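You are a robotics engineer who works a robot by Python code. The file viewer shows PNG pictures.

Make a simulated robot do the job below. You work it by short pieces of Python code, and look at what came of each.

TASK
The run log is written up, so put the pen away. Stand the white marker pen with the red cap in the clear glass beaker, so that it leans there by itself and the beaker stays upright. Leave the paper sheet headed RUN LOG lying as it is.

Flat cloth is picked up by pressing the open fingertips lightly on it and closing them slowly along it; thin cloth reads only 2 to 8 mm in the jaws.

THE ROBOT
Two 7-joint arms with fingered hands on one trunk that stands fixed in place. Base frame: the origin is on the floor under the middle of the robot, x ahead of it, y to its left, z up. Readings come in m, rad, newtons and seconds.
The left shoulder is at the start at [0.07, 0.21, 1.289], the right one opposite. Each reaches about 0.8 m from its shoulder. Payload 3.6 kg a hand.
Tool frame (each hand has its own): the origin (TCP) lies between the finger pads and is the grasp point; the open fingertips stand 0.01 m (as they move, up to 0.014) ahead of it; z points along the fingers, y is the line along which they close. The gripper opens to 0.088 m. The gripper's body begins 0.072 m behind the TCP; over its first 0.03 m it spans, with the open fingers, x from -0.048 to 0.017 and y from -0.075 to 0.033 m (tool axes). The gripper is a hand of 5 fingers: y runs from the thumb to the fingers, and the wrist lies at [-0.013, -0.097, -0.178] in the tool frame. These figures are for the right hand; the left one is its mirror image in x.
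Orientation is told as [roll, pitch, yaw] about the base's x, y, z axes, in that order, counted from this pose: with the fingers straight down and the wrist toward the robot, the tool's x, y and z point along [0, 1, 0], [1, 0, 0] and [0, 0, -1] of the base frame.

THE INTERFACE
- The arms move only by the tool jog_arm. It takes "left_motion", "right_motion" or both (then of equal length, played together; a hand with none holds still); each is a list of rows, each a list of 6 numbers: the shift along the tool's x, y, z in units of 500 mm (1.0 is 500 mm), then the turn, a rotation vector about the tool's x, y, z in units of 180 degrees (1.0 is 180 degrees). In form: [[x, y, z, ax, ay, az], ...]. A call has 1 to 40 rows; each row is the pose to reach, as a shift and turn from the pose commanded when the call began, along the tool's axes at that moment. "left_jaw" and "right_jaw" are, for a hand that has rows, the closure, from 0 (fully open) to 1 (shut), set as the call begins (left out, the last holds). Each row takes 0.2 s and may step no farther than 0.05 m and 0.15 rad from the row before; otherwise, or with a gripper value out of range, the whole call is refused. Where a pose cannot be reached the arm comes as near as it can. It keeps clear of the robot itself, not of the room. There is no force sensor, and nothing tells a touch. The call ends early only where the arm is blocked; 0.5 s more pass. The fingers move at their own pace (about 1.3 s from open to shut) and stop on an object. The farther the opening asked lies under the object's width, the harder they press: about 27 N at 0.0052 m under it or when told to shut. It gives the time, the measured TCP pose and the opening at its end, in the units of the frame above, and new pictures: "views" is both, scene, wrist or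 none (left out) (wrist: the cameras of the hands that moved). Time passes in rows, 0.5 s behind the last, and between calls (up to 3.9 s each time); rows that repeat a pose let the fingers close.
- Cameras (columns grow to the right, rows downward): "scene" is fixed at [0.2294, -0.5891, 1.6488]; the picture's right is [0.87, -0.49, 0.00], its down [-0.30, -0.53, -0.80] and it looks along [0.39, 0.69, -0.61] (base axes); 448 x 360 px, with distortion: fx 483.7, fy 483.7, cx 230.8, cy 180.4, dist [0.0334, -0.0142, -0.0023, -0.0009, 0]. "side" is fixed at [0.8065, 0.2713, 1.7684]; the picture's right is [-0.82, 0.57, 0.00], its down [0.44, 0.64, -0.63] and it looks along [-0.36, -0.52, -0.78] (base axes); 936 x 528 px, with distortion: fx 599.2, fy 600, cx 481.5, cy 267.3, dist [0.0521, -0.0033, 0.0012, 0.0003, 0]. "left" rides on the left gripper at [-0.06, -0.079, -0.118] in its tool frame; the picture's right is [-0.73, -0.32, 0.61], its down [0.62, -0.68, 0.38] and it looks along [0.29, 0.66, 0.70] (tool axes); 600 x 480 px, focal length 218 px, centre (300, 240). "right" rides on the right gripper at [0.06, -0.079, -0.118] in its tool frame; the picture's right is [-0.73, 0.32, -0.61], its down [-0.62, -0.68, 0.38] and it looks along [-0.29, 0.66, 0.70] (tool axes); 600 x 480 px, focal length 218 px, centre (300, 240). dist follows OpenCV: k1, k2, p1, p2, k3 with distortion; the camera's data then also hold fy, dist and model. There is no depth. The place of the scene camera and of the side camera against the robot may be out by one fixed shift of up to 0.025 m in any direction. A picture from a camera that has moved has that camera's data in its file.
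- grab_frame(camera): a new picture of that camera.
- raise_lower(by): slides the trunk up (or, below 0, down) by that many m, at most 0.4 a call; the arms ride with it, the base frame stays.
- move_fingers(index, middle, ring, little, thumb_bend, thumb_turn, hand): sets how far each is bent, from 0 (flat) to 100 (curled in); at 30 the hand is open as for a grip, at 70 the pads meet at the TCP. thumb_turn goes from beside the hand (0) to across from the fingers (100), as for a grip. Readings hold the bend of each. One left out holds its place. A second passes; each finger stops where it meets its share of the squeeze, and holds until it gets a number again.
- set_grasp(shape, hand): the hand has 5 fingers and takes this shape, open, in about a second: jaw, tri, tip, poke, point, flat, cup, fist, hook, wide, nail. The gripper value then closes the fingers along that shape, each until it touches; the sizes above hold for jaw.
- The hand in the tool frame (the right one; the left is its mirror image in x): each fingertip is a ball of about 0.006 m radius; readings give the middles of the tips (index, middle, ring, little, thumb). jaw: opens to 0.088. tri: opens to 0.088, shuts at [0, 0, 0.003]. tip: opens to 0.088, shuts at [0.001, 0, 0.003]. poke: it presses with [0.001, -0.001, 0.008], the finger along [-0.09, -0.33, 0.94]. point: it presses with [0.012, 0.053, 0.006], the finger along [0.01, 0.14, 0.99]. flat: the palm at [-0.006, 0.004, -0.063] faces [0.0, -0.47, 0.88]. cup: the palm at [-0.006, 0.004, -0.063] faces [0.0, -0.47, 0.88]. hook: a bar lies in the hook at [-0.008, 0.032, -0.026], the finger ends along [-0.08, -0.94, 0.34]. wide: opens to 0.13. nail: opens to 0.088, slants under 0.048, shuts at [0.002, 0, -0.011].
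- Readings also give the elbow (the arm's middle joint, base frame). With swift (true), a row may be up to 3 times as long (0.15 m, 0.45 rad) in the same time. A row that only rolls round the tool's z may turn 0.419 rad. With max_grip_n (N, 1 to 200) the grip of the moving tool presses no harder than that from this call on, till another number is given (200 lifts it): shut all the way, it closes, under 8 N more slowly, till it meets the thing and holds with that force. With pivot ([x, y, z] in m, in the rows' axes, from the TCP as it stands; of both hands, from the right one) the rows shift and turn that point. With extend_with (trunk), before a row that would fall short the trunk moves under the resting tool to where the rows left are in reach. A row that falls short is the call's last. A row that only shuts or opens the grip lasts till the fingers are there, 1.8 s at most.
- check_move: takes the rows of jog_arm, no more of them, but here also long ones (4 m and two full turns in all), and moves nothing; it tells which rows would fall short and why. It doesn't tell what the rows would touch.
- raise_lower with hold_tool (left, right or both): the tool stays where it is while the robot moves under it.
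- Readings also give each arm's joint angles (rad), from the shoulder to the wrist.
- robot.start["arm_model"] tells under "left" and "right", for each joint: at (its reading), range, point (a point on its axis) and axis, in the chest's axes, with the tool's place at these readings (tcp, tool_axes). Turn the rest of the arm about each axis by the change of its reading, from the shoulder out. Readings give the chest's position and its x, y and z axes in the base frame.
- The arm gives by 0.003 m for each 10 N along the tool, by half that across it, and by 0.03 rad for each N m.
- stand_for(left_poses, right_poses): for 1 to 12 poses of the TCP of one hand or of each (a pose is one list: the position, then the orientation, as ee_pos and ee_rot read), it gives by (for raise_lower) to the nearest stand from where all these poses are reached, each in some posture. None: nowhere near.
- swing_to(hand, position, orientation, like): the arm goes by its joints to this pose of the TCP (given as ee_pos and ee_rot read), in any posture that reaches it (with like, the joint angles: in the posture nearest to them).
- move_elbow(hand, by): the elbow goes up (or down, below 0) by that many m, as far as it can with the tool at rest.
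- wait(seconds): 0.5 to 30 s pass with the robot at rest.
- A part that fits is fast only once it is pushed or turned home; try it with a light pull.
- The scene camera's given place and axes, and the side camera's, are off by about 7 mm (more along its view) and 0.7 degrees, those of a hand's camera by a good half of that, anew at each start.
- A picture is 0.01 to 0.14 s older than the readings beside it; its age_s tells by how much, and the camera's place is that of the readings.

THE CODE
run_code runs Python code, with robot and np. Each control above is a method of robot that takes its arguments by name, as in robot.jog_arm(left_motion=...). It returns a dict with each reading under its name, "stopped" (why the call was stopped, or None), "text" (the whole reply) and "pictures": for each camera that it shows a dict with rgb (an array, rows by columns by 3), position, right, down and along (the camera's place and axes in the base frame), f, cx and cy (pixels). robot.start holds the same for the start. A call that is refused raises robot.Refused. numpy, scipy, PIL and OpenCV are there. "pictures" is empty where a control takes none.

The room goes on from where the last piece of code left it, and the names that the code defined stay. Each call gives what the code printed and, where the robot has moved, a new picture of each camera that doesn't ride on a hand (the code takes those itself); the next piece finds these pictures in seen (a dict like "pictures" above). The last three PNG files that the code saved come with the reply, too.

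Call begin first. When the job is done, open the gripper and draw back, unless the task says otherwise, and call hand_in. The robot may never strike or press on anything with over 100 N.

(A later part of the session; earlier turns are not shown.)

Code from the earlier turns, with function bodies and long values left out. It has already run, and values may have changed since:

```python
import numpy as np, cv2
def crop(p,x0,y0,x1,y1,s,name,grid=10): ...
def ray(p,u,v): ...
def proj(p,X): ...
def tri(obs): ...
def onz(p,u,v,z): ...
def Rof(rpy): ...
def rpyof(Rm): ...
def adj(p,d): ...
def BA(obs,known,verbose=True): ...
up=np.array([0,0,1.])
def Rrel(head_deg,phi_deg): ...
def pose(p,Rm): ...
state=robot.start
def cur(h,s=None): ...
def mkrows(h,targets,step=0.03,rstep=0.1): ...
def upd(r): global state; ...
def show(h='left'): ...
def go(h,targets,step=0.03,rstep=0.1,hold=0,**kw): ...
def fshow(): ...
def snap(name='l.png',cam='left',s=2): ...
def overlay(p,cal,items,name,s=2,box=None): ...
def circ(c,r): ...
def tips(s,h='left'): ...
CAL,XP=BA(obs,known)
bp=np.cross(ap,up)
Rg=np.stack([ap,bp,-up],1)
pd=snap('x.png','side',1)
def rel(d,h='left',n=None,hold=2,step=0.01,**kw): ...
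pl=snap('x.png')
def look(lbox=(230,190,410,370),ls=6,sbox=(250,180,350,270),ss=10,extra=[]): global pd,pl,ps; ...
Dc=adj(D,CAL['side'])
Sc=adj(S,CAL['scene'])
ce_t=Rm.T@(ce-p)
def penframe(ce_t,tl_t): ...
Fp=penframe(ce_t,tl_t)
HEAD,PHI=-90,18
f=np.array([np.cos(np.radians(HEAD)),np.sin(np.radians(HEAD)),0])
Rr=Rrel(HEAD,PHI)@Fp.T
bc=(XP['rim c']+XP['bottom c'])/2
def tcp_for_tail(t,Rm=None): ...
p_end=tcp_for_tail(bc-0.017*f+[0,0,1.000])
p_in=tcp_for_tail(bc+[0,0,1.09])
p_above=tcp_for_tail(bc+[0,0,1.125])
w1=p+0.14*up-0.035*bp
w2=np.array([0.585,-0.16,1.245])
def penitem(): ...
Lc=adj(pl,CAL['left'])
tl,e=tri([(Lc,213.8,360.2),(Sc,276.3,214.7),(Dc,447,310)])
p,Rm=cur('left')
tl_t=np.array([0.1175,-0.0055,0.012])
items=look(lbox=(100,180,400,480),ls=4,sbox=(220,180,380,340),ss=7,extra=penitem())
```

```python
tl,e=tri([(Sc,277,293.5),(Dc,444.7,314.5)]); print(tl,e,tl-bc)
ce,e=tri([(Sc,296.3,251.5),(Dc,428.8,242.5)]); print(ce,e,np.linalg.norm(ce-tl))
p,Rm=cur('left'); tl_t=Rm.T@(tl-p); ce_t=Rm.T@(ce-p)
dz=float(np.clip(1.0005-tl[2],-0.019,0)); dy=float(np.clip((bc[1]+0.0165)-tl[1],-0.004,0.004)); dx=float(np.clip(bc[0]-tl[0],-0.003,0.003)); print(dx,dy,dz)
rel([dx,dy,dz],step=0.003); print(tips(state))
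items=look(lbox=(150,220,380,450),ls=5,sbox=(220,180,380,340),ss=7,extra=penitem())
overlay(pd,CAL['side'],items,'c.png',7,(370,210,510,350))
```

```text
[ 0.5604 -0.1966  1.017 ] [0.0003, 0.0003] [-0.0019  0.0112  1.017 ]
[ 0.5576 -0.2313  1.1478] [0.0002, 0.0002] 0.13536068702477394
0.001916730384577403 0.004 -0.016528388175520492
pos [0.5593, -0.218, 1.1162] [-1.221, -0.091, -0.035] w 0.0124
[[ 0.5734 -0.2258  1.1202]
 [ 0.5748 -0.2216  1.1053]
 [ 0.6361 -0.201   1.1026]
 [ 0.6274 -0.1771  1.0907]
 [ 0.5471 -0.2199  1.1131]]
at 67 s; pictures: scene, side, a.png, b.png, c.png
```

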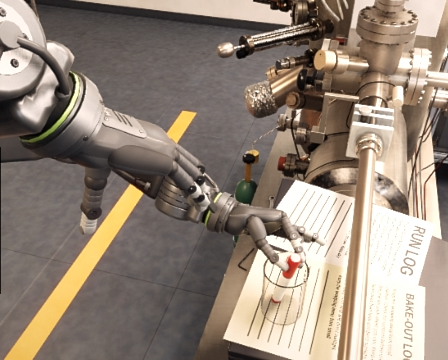

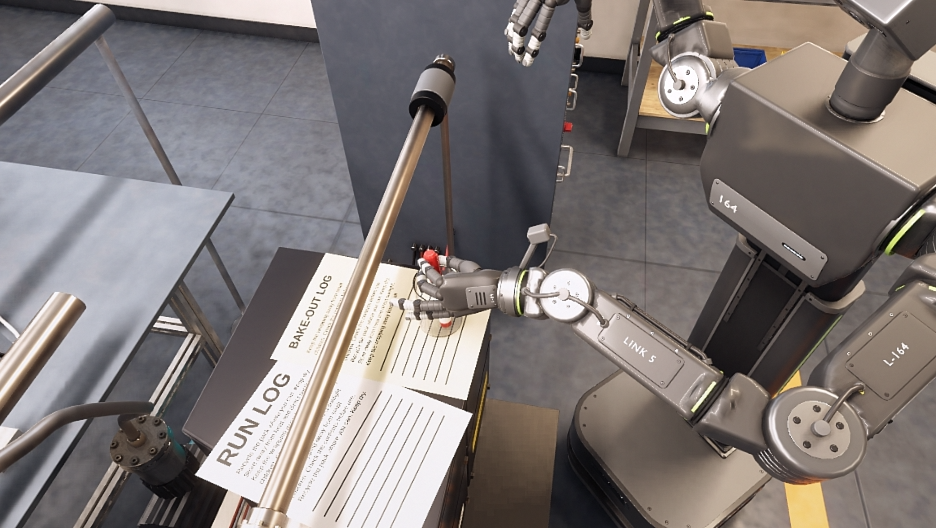

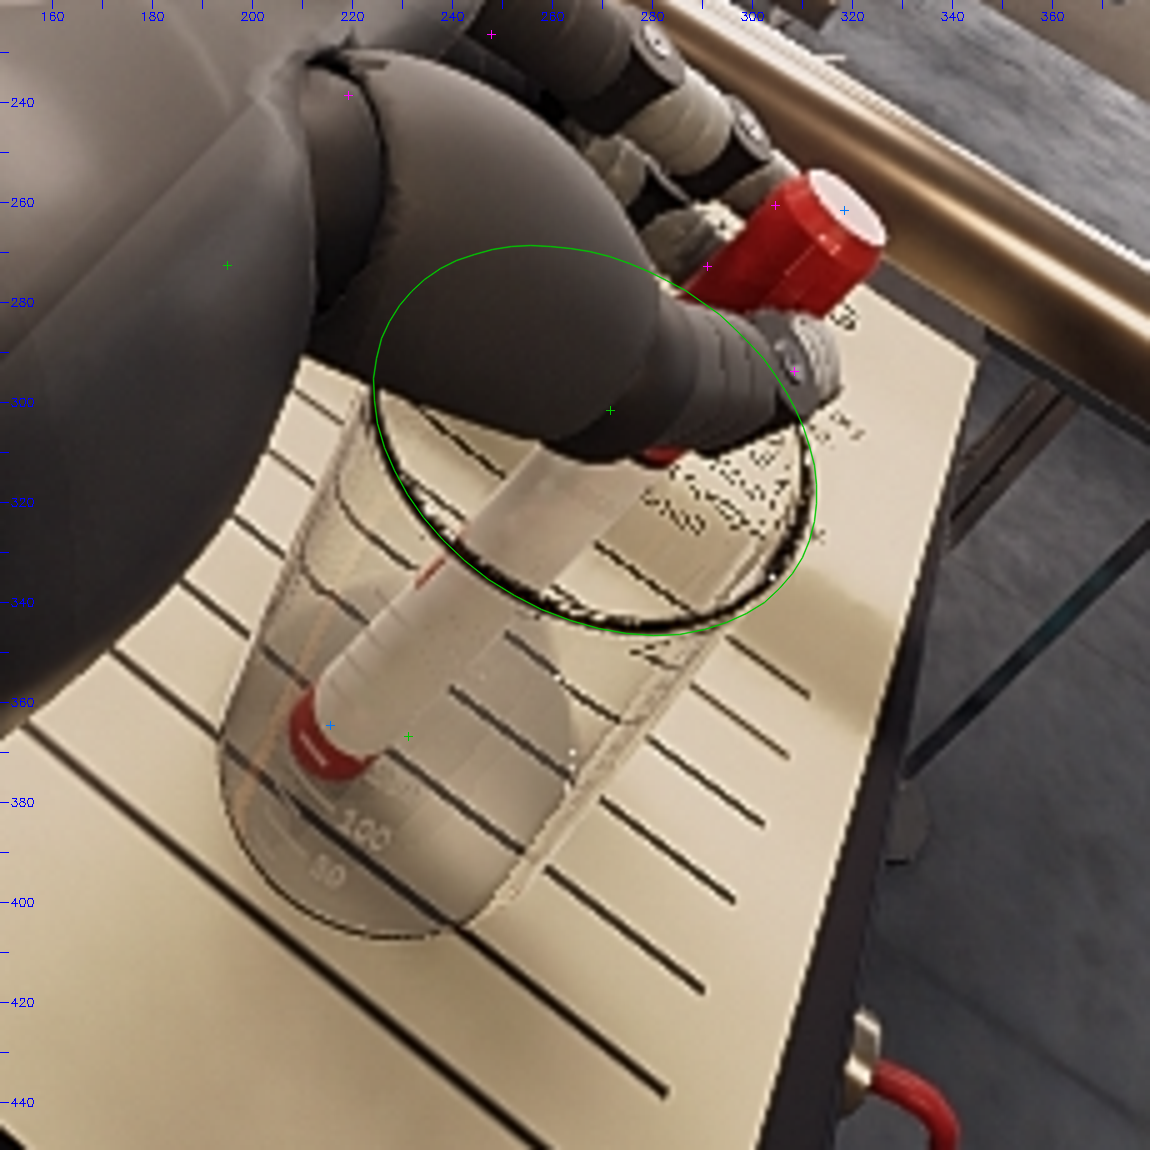

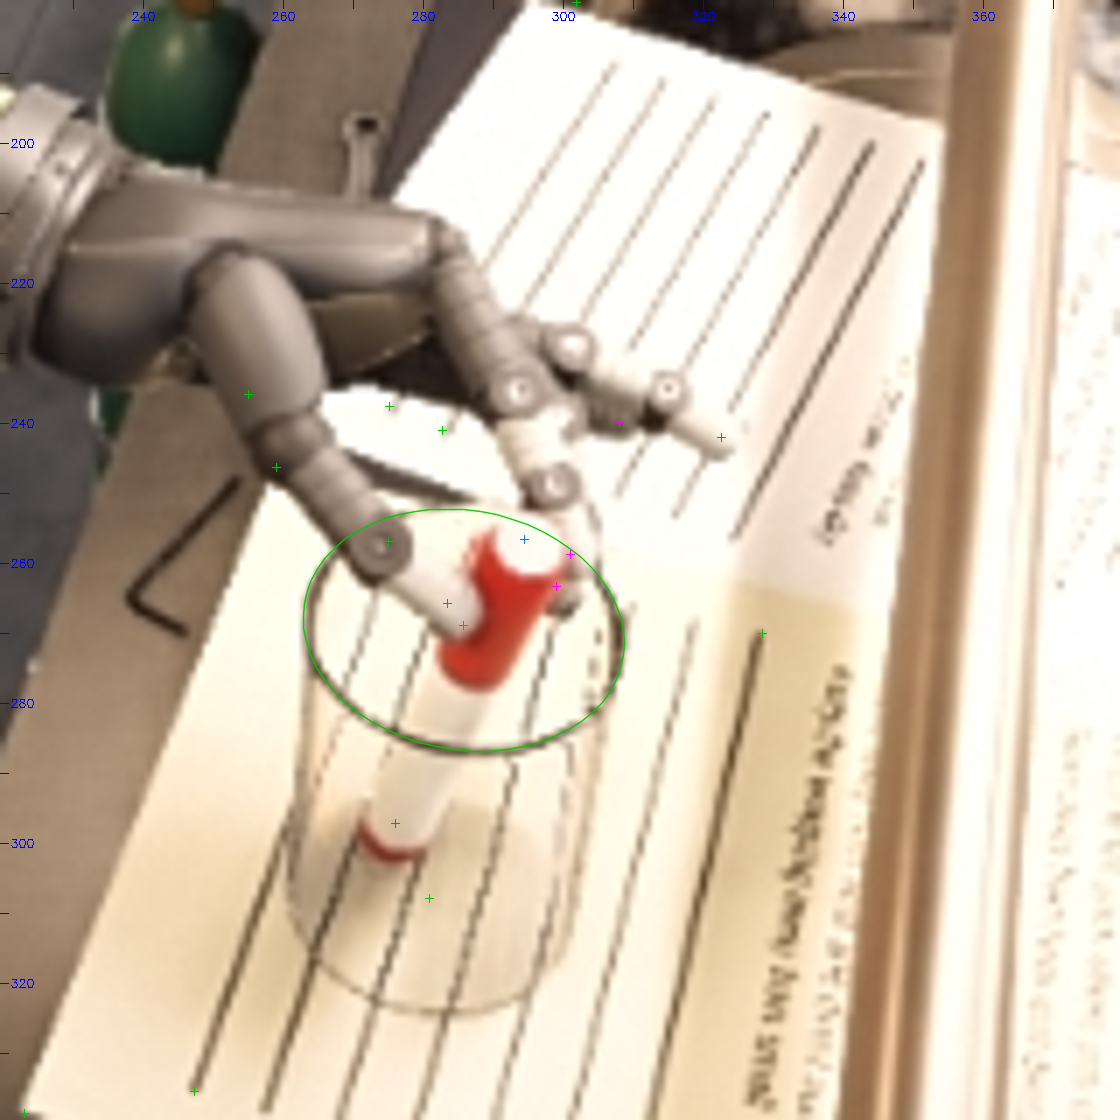

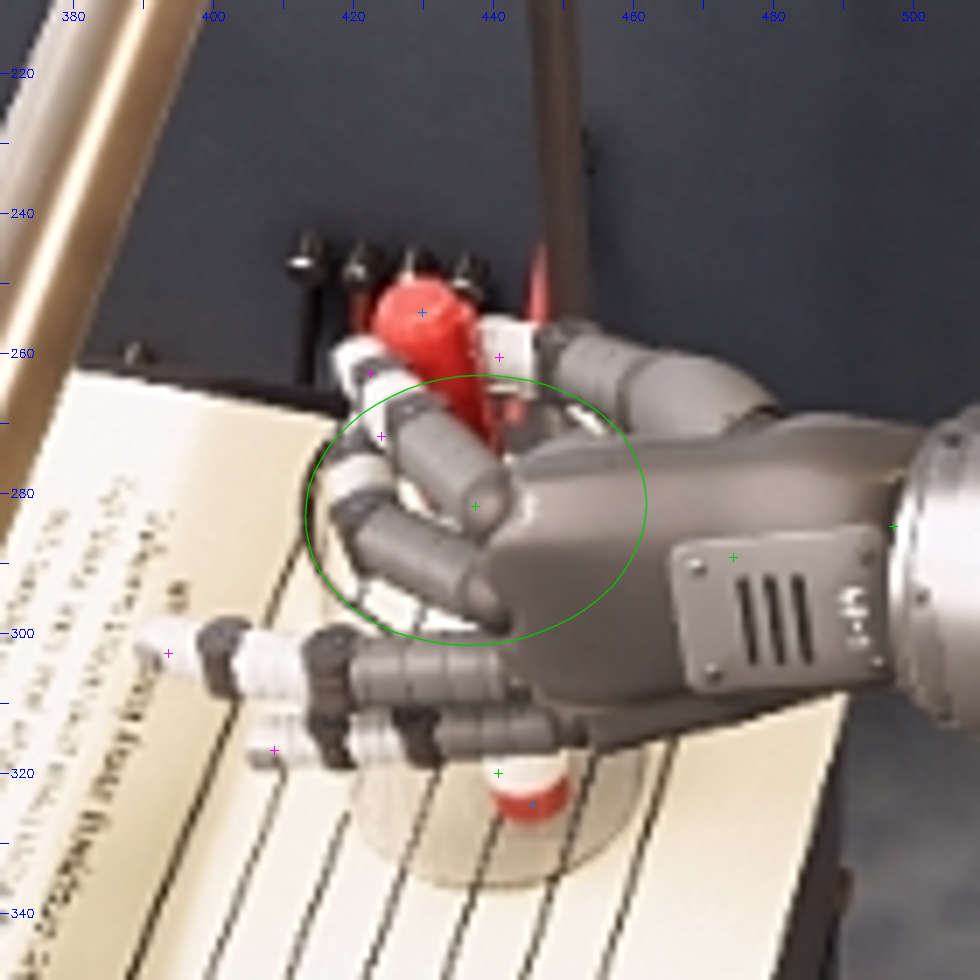

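```python
upd(robot.move_fingers(hand='left',index=52,middle=52,thumb_bend=52,thumb_turn=100)); fshow()
upd(robot.move_fingers(hand='left',index=42,middle=42,thumb_bend=42,thumb_turn=100)); fshow()
upd(robot.wait(seconds=1.0)); print(tips(state))
items=look(lbox=(150,220,380,450),ls=5,sbox=(220,180,380,340),ss=7,extra=penitem()[1:])
overlay(pd,CAL['side'],items,'c.png',7,(370,210,510,350))
```

```text
[48.0, 51.0, 9.0, 0.0, 54.0, 100.0] 0.0392 [[-0.0052, 0.0273, 0.0063], [0.0086, 0.0272, 0.0045], [0.026, 0.0746, -0.0115], [0.0447, 0.0644, -0.0328], [0.0002, -0.0263, 0.0036]]
[42.0, 42.0, 9.0, 0.0, 46.0, 98.0] 0.0585 [[-0.0056, 0.0358, 0.0039], [0.0095, 0.036, 0.0044], [0.026, 0.0746, -0.0115], [0.0447, 0.0644, -0.0328], [0.0002, -0.0369, 0.0039]]
[[ 0.5943 -0.2248  1.1233]
 [ 0.5959 -0.2202  1.109 ]
 [ 0.636  -0.201   1.1025]
 [ 0.6277 -0.1742  1.0913]
 [ 0.5225 -0.2203  1.1112]]
at 70 s; pictures: scene, side, a.png, b.png, c.png
```

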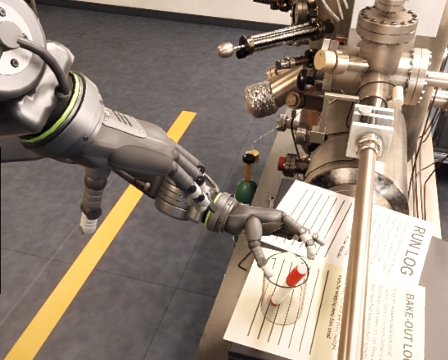

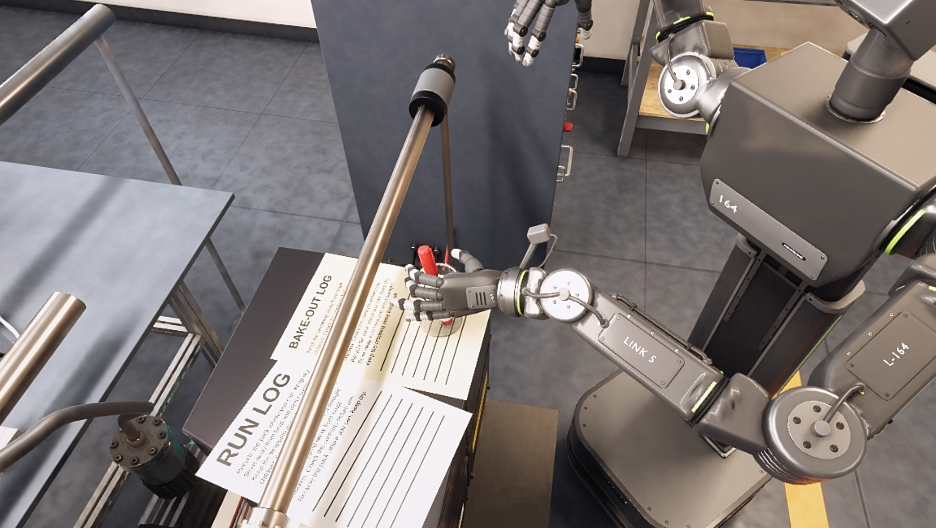

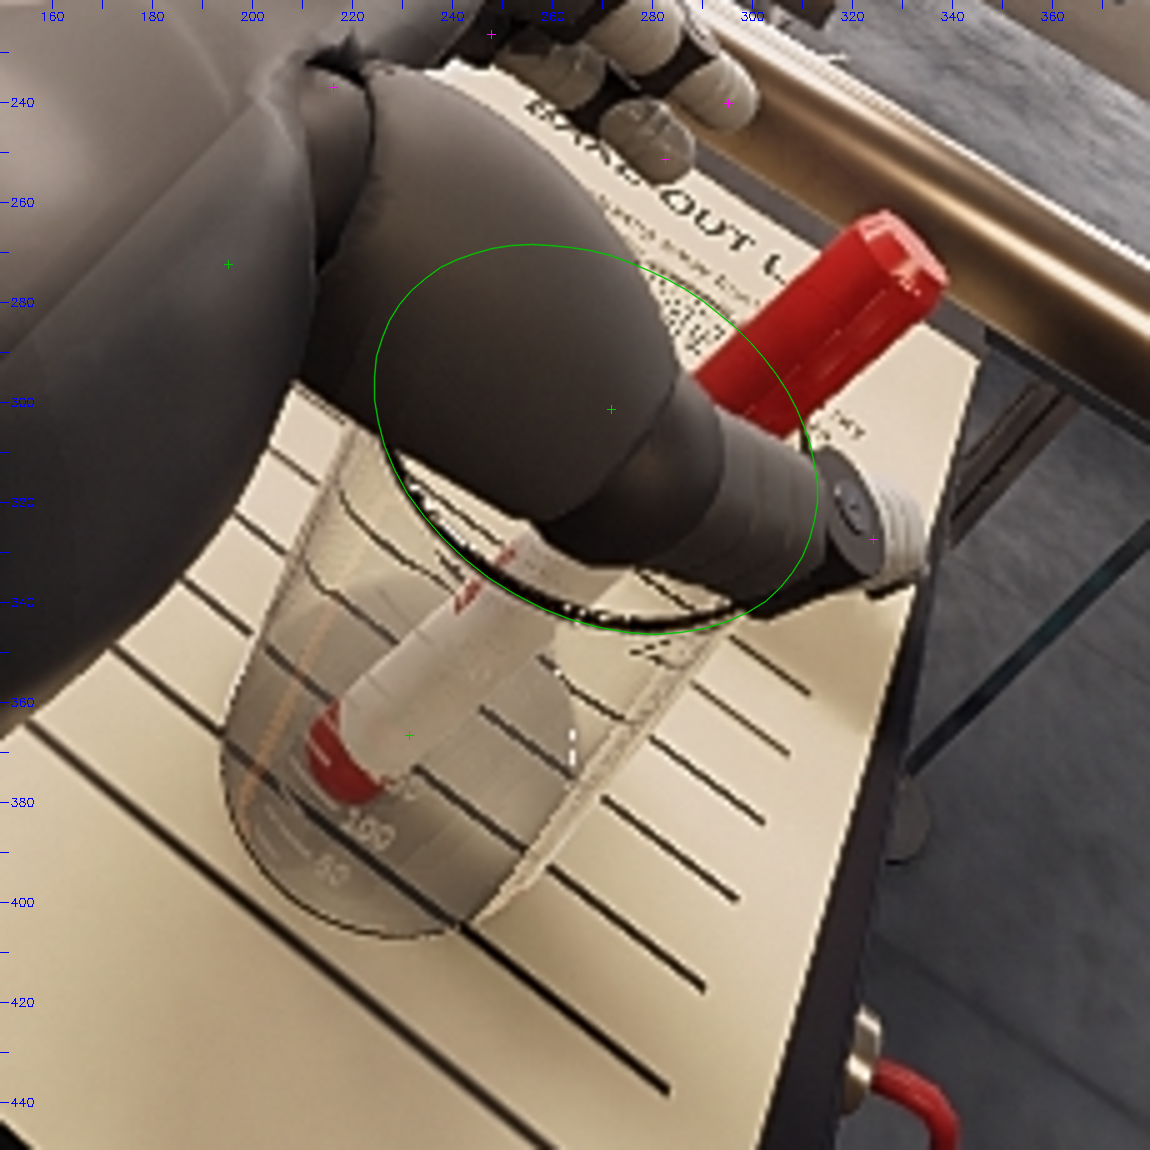

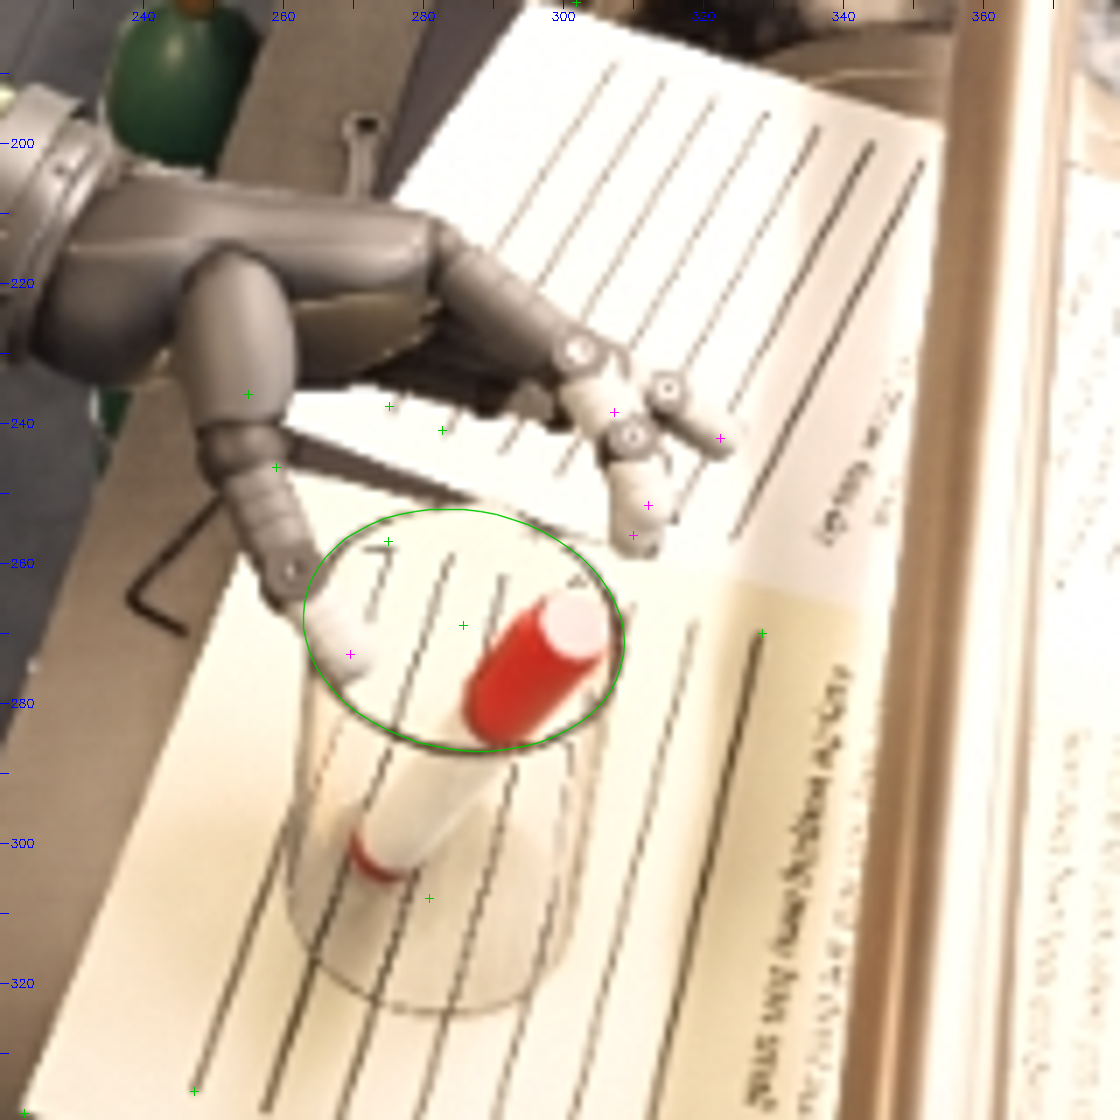

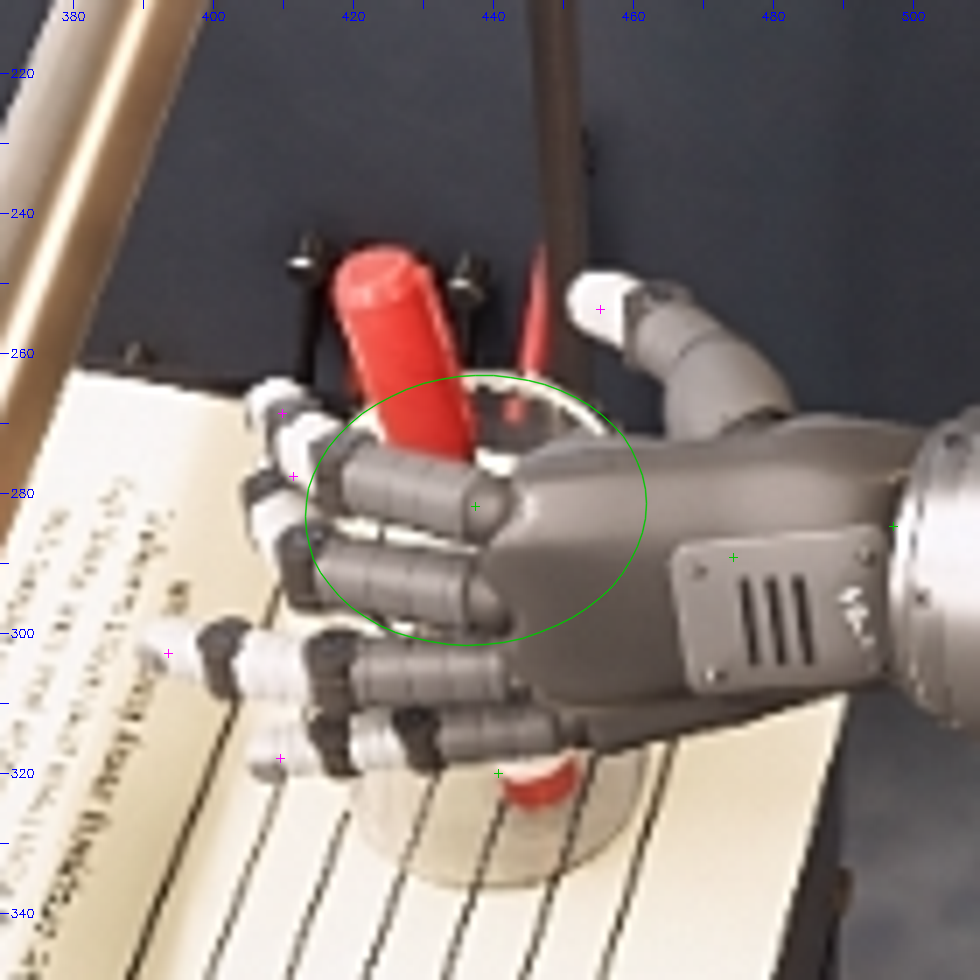

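```python
rel([0,0.015,0.045],step=0.008,hold=0)
rel([-0.01,0.07,0.05],step=0.015,hold=1)
r=go('left',[(np.array([0.59,-0.02,1.2]),Rg)],0.02,0.08,hold=2); show()
items=look(lbox=(200,100,600,480),ls=3,sbox=(220,160,448,360),ss=5,extra=penitem()[1:])
overlay(pd,CAL['side'],items,'c.png',4,(180,220,520,528))
```

```text
pos [0.559, -0.2035, 1.1619] [-1.221, -0.091, -0.035] w 0.0582
pos [0.5495, -0.133, 1.2104] [-1.221, -0.091, -0.035] w 0.0582
err [-0.0011  0.0006 -0.0002] [-0.0064  0.0007  0.0043]
t 77.5 left pos [0.5889, -0.0194, 1.1998] rot [-0.005, -0.004, -0.788] w 0.0582 
 q [2.007, 0.339, -1.728, 1.33, 1.84, -1.021, 0.223] elbow [0.3405, 0.2856, 1.3397] chest [0.0026, -0.001, 1.2197] 
 bend [42.0, 42.0, 9.0, 0.0, 43.0, 98.0] tips [[-0.0056, 0.0358, 0.0039], [0.0095, 0.036, 0.0044], [0.026, 0.0746, -0.0115], [0.0447, 0.0644, -0.0328], [0.0002, -0.0369, 0.0039]]
at 78 s; pictures: scene, side, a.png, b.png, c.png
```

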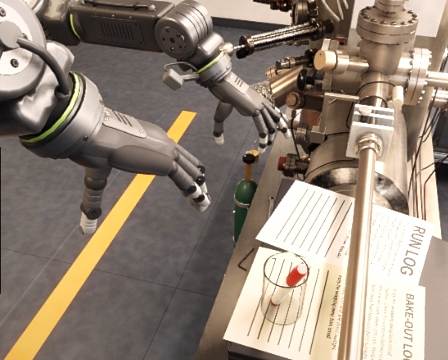

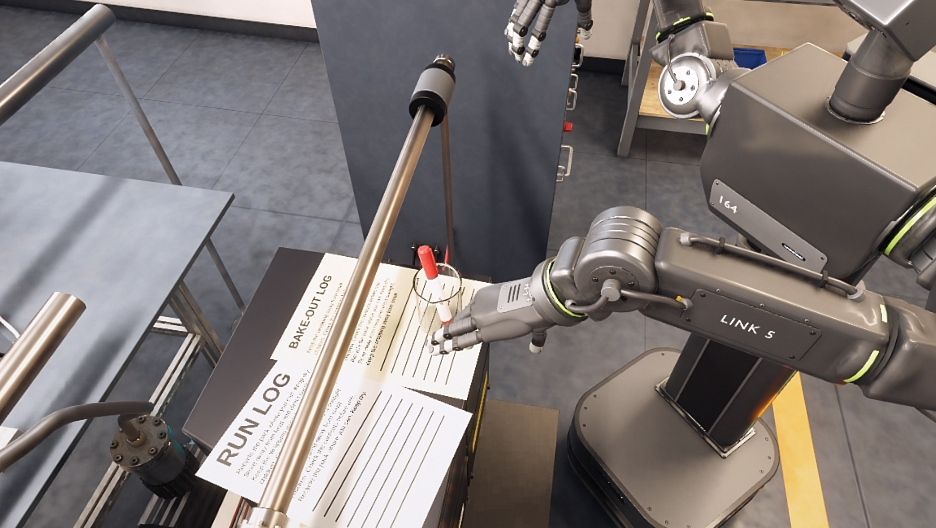

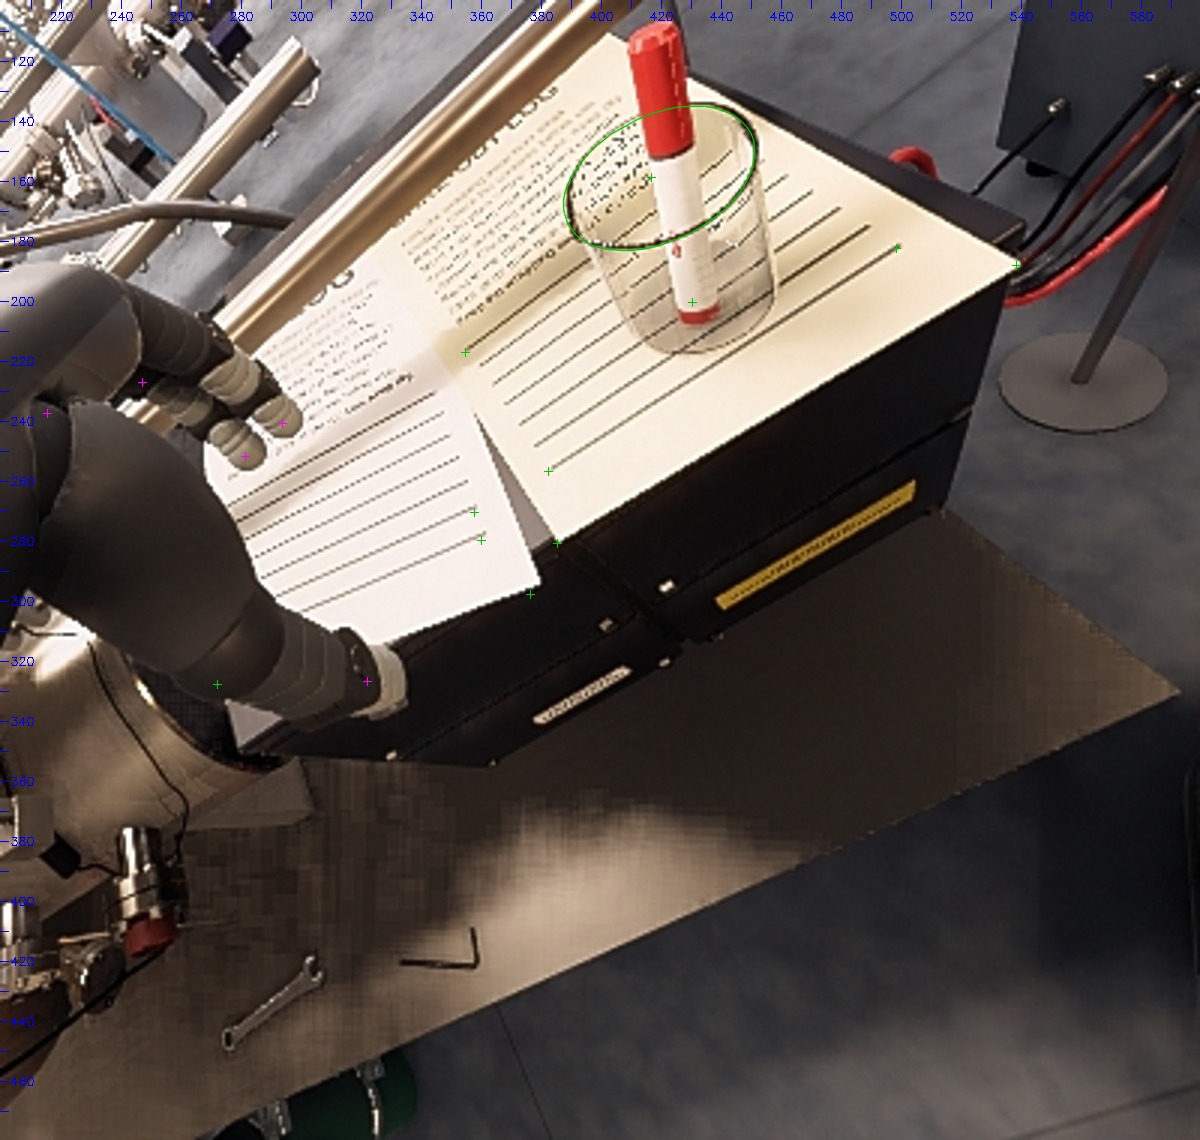

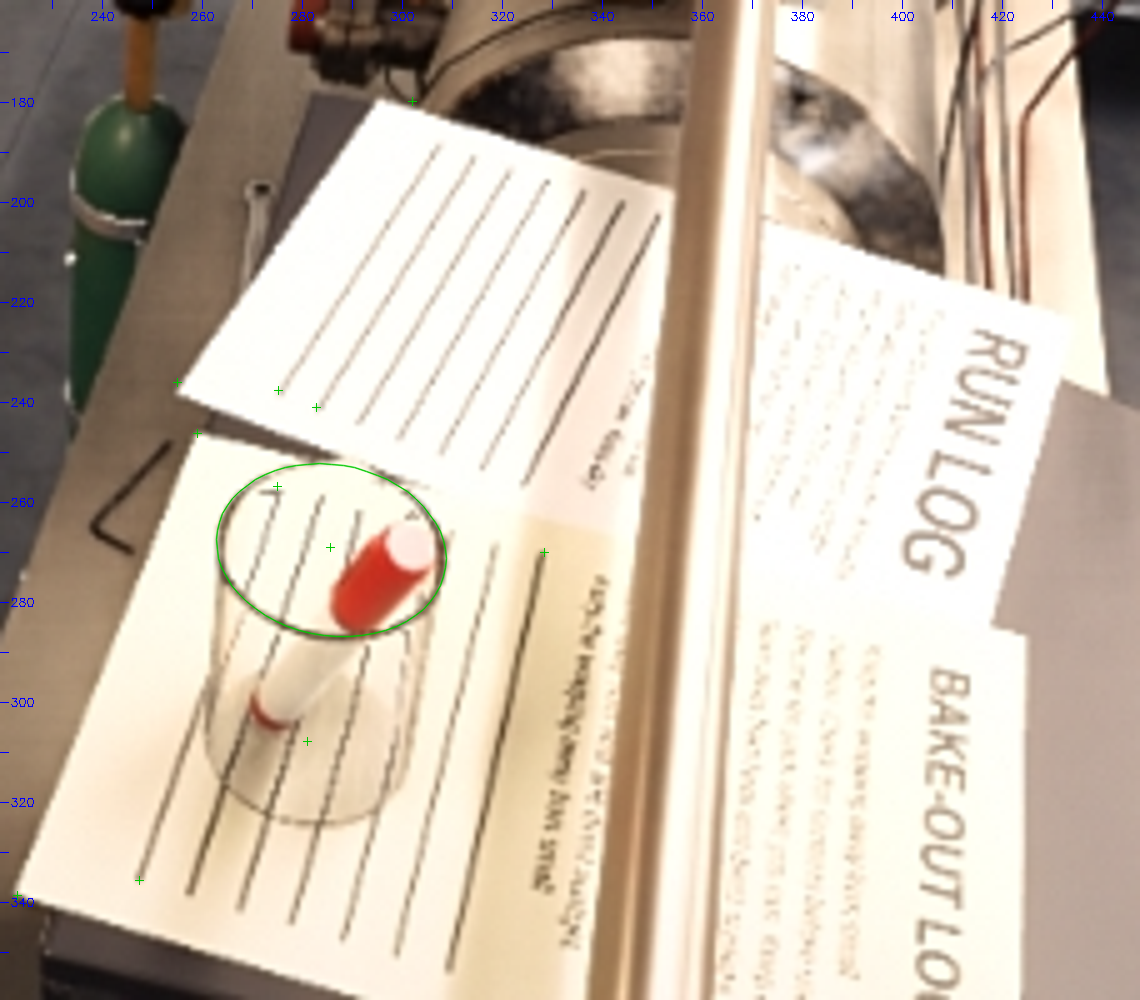

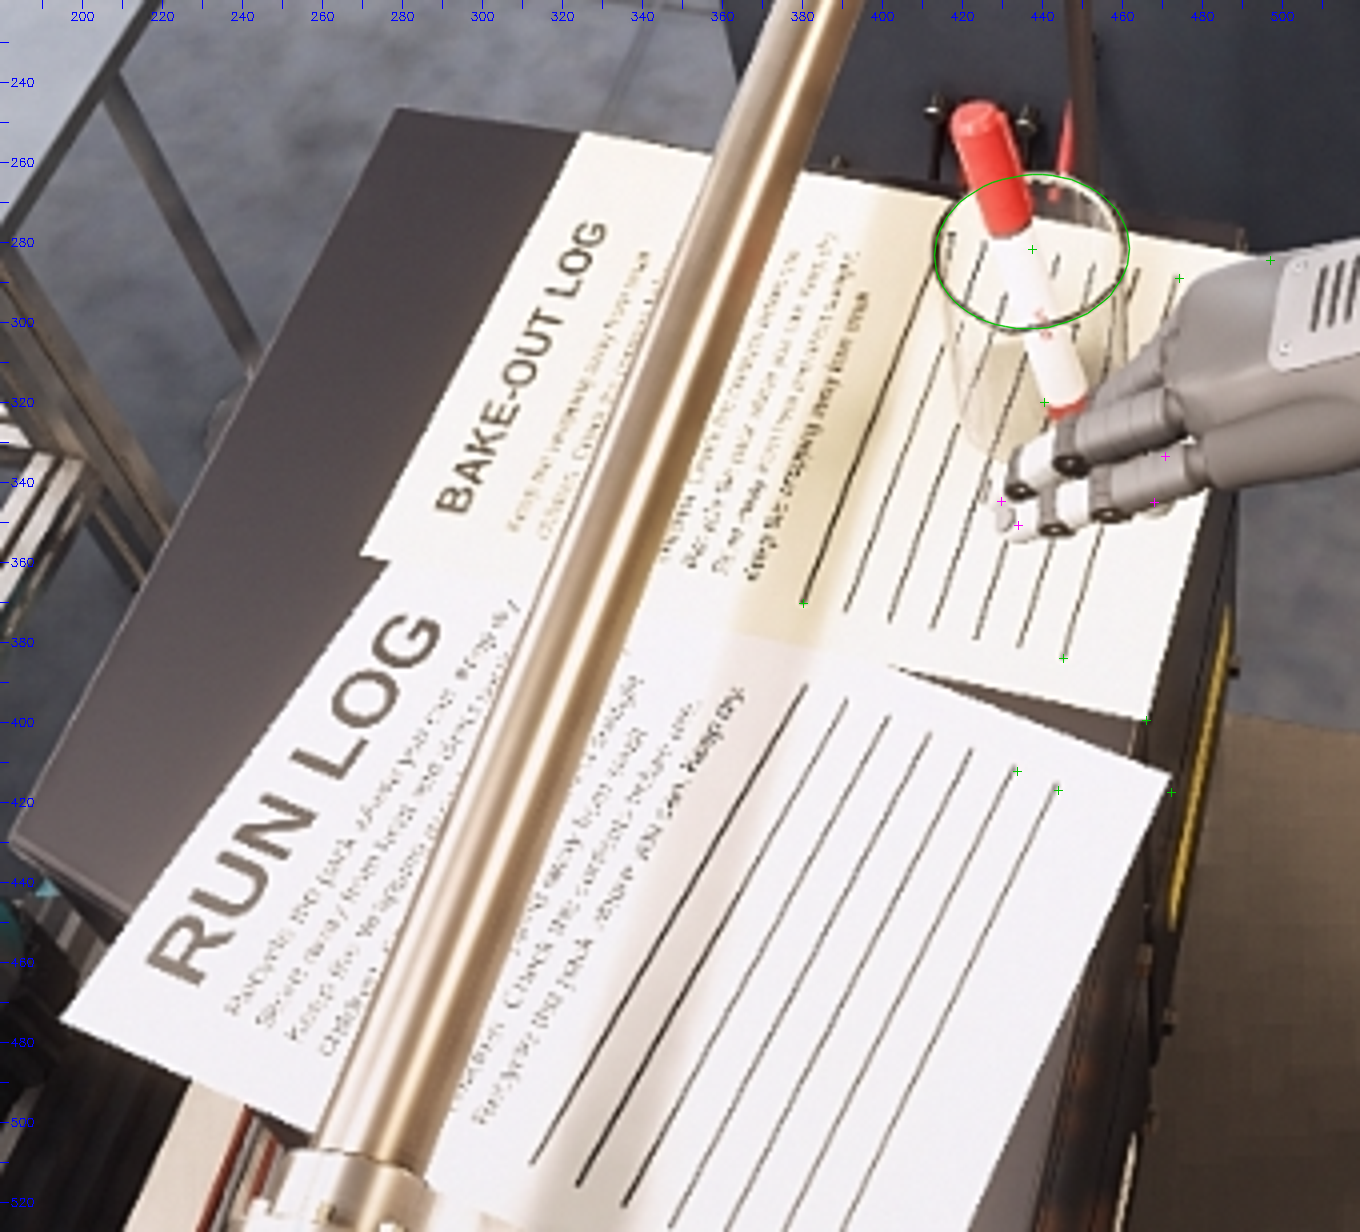

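```python
r=go('left',[(np.array([0.52,0.09,1.27]),Rof([0,0,-0.4]))],0.025,0.08,hold=1)
upd(robot.set_grasp(shape='jaw',hand='left'))
before=robot.grab_frame(camera='side')['pictures']['side']
upd(robot.wait(seconds=5)); show()
after=robot.grab_frame(camera='side')['pictures']['side']
def redc(p):
    a=p['rgb'][240:282,412:440].astype(int); m=(a[...,0]>170)&(a[...,0]-a[...,1]>70); ys,xs=np.nonzero(m); return xs.mean()+412,ys.mean()+240
print(redc(before),redc(after))
ce,e=tri([(Sc,301.2,268.7),(Dc,423.2,249)]); tl,e2=tri([(Sc,274.5,301),(Dc,446.3,321.5)])
print(ce,tl,'lean deg',np.degrees(np.arccos((ce-tl)[2]/np.linalg.norm(ce-tl))))
crop(after,370,220,510,360,6,'a.png')
```

```text
err [0.0001 0.     0.0015] [-0.0001  0.0022  0.    ]
t 87.0 left pos [0.5202, 0.0898, 1.2716] rot [-0.001, 0.002, -0.4] w 0.0807 
 q [2.309, 0.649, -1.806, 1.71, 1.784, -1.201, 0.681] elbow [0.2693, 0.3754, 1.3927] chest [0.003, -0.0007, 1.2202] 
 bend [31.0, 30.0, 30.0, 30.0, 36.0, 97.0] tips [[-0.0049, 0.0475, 0.0036], [0.0086, 0.0502, 0.0031], [0.0228, 0.0506, 0.0004], [0.0362, 0.0479, -0.0164], [-0.0002, -0.0502, 0.001]]
(np.float64(427.51666666666665), np.float64(261.3404761904762)) (np.float64(427.5296912114014), np.float64(261.32779097387174))
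[ 0.5602 -0.2444  1.1234] [ 0.5585 -0.1956  0.9978] lean deg 21.279282596063293
at 88 s; pictures: scene, side, a.png
```

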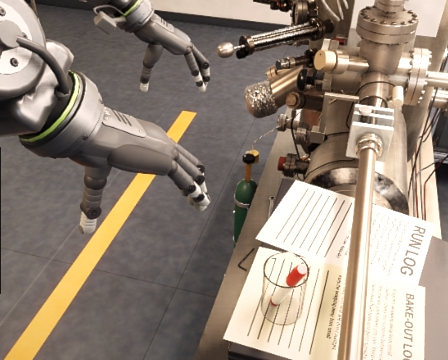

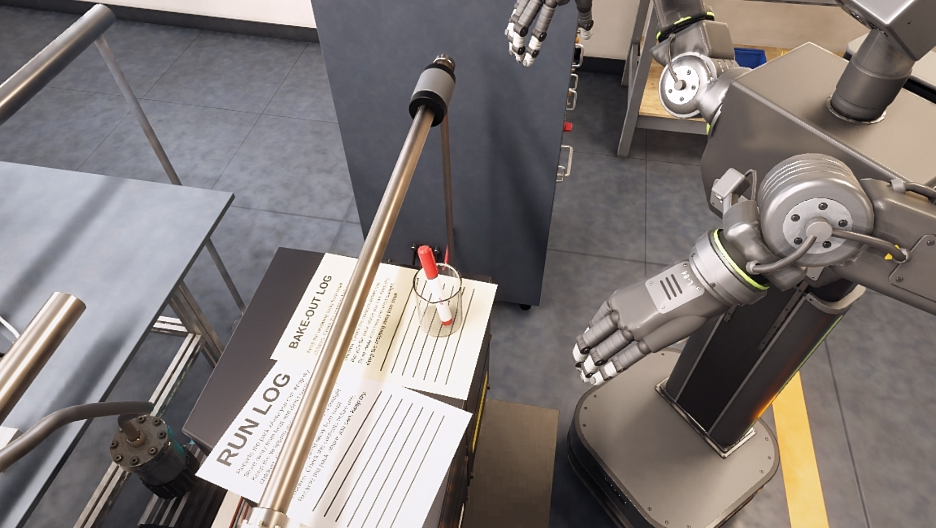

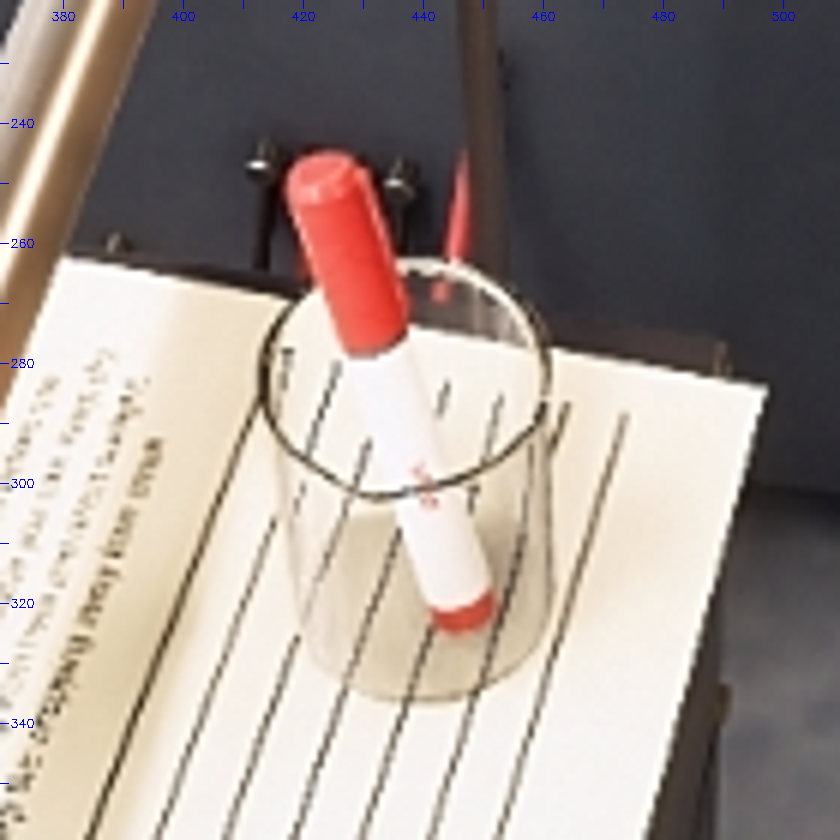

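Request:
hand_in()

```text
Handed in.
```

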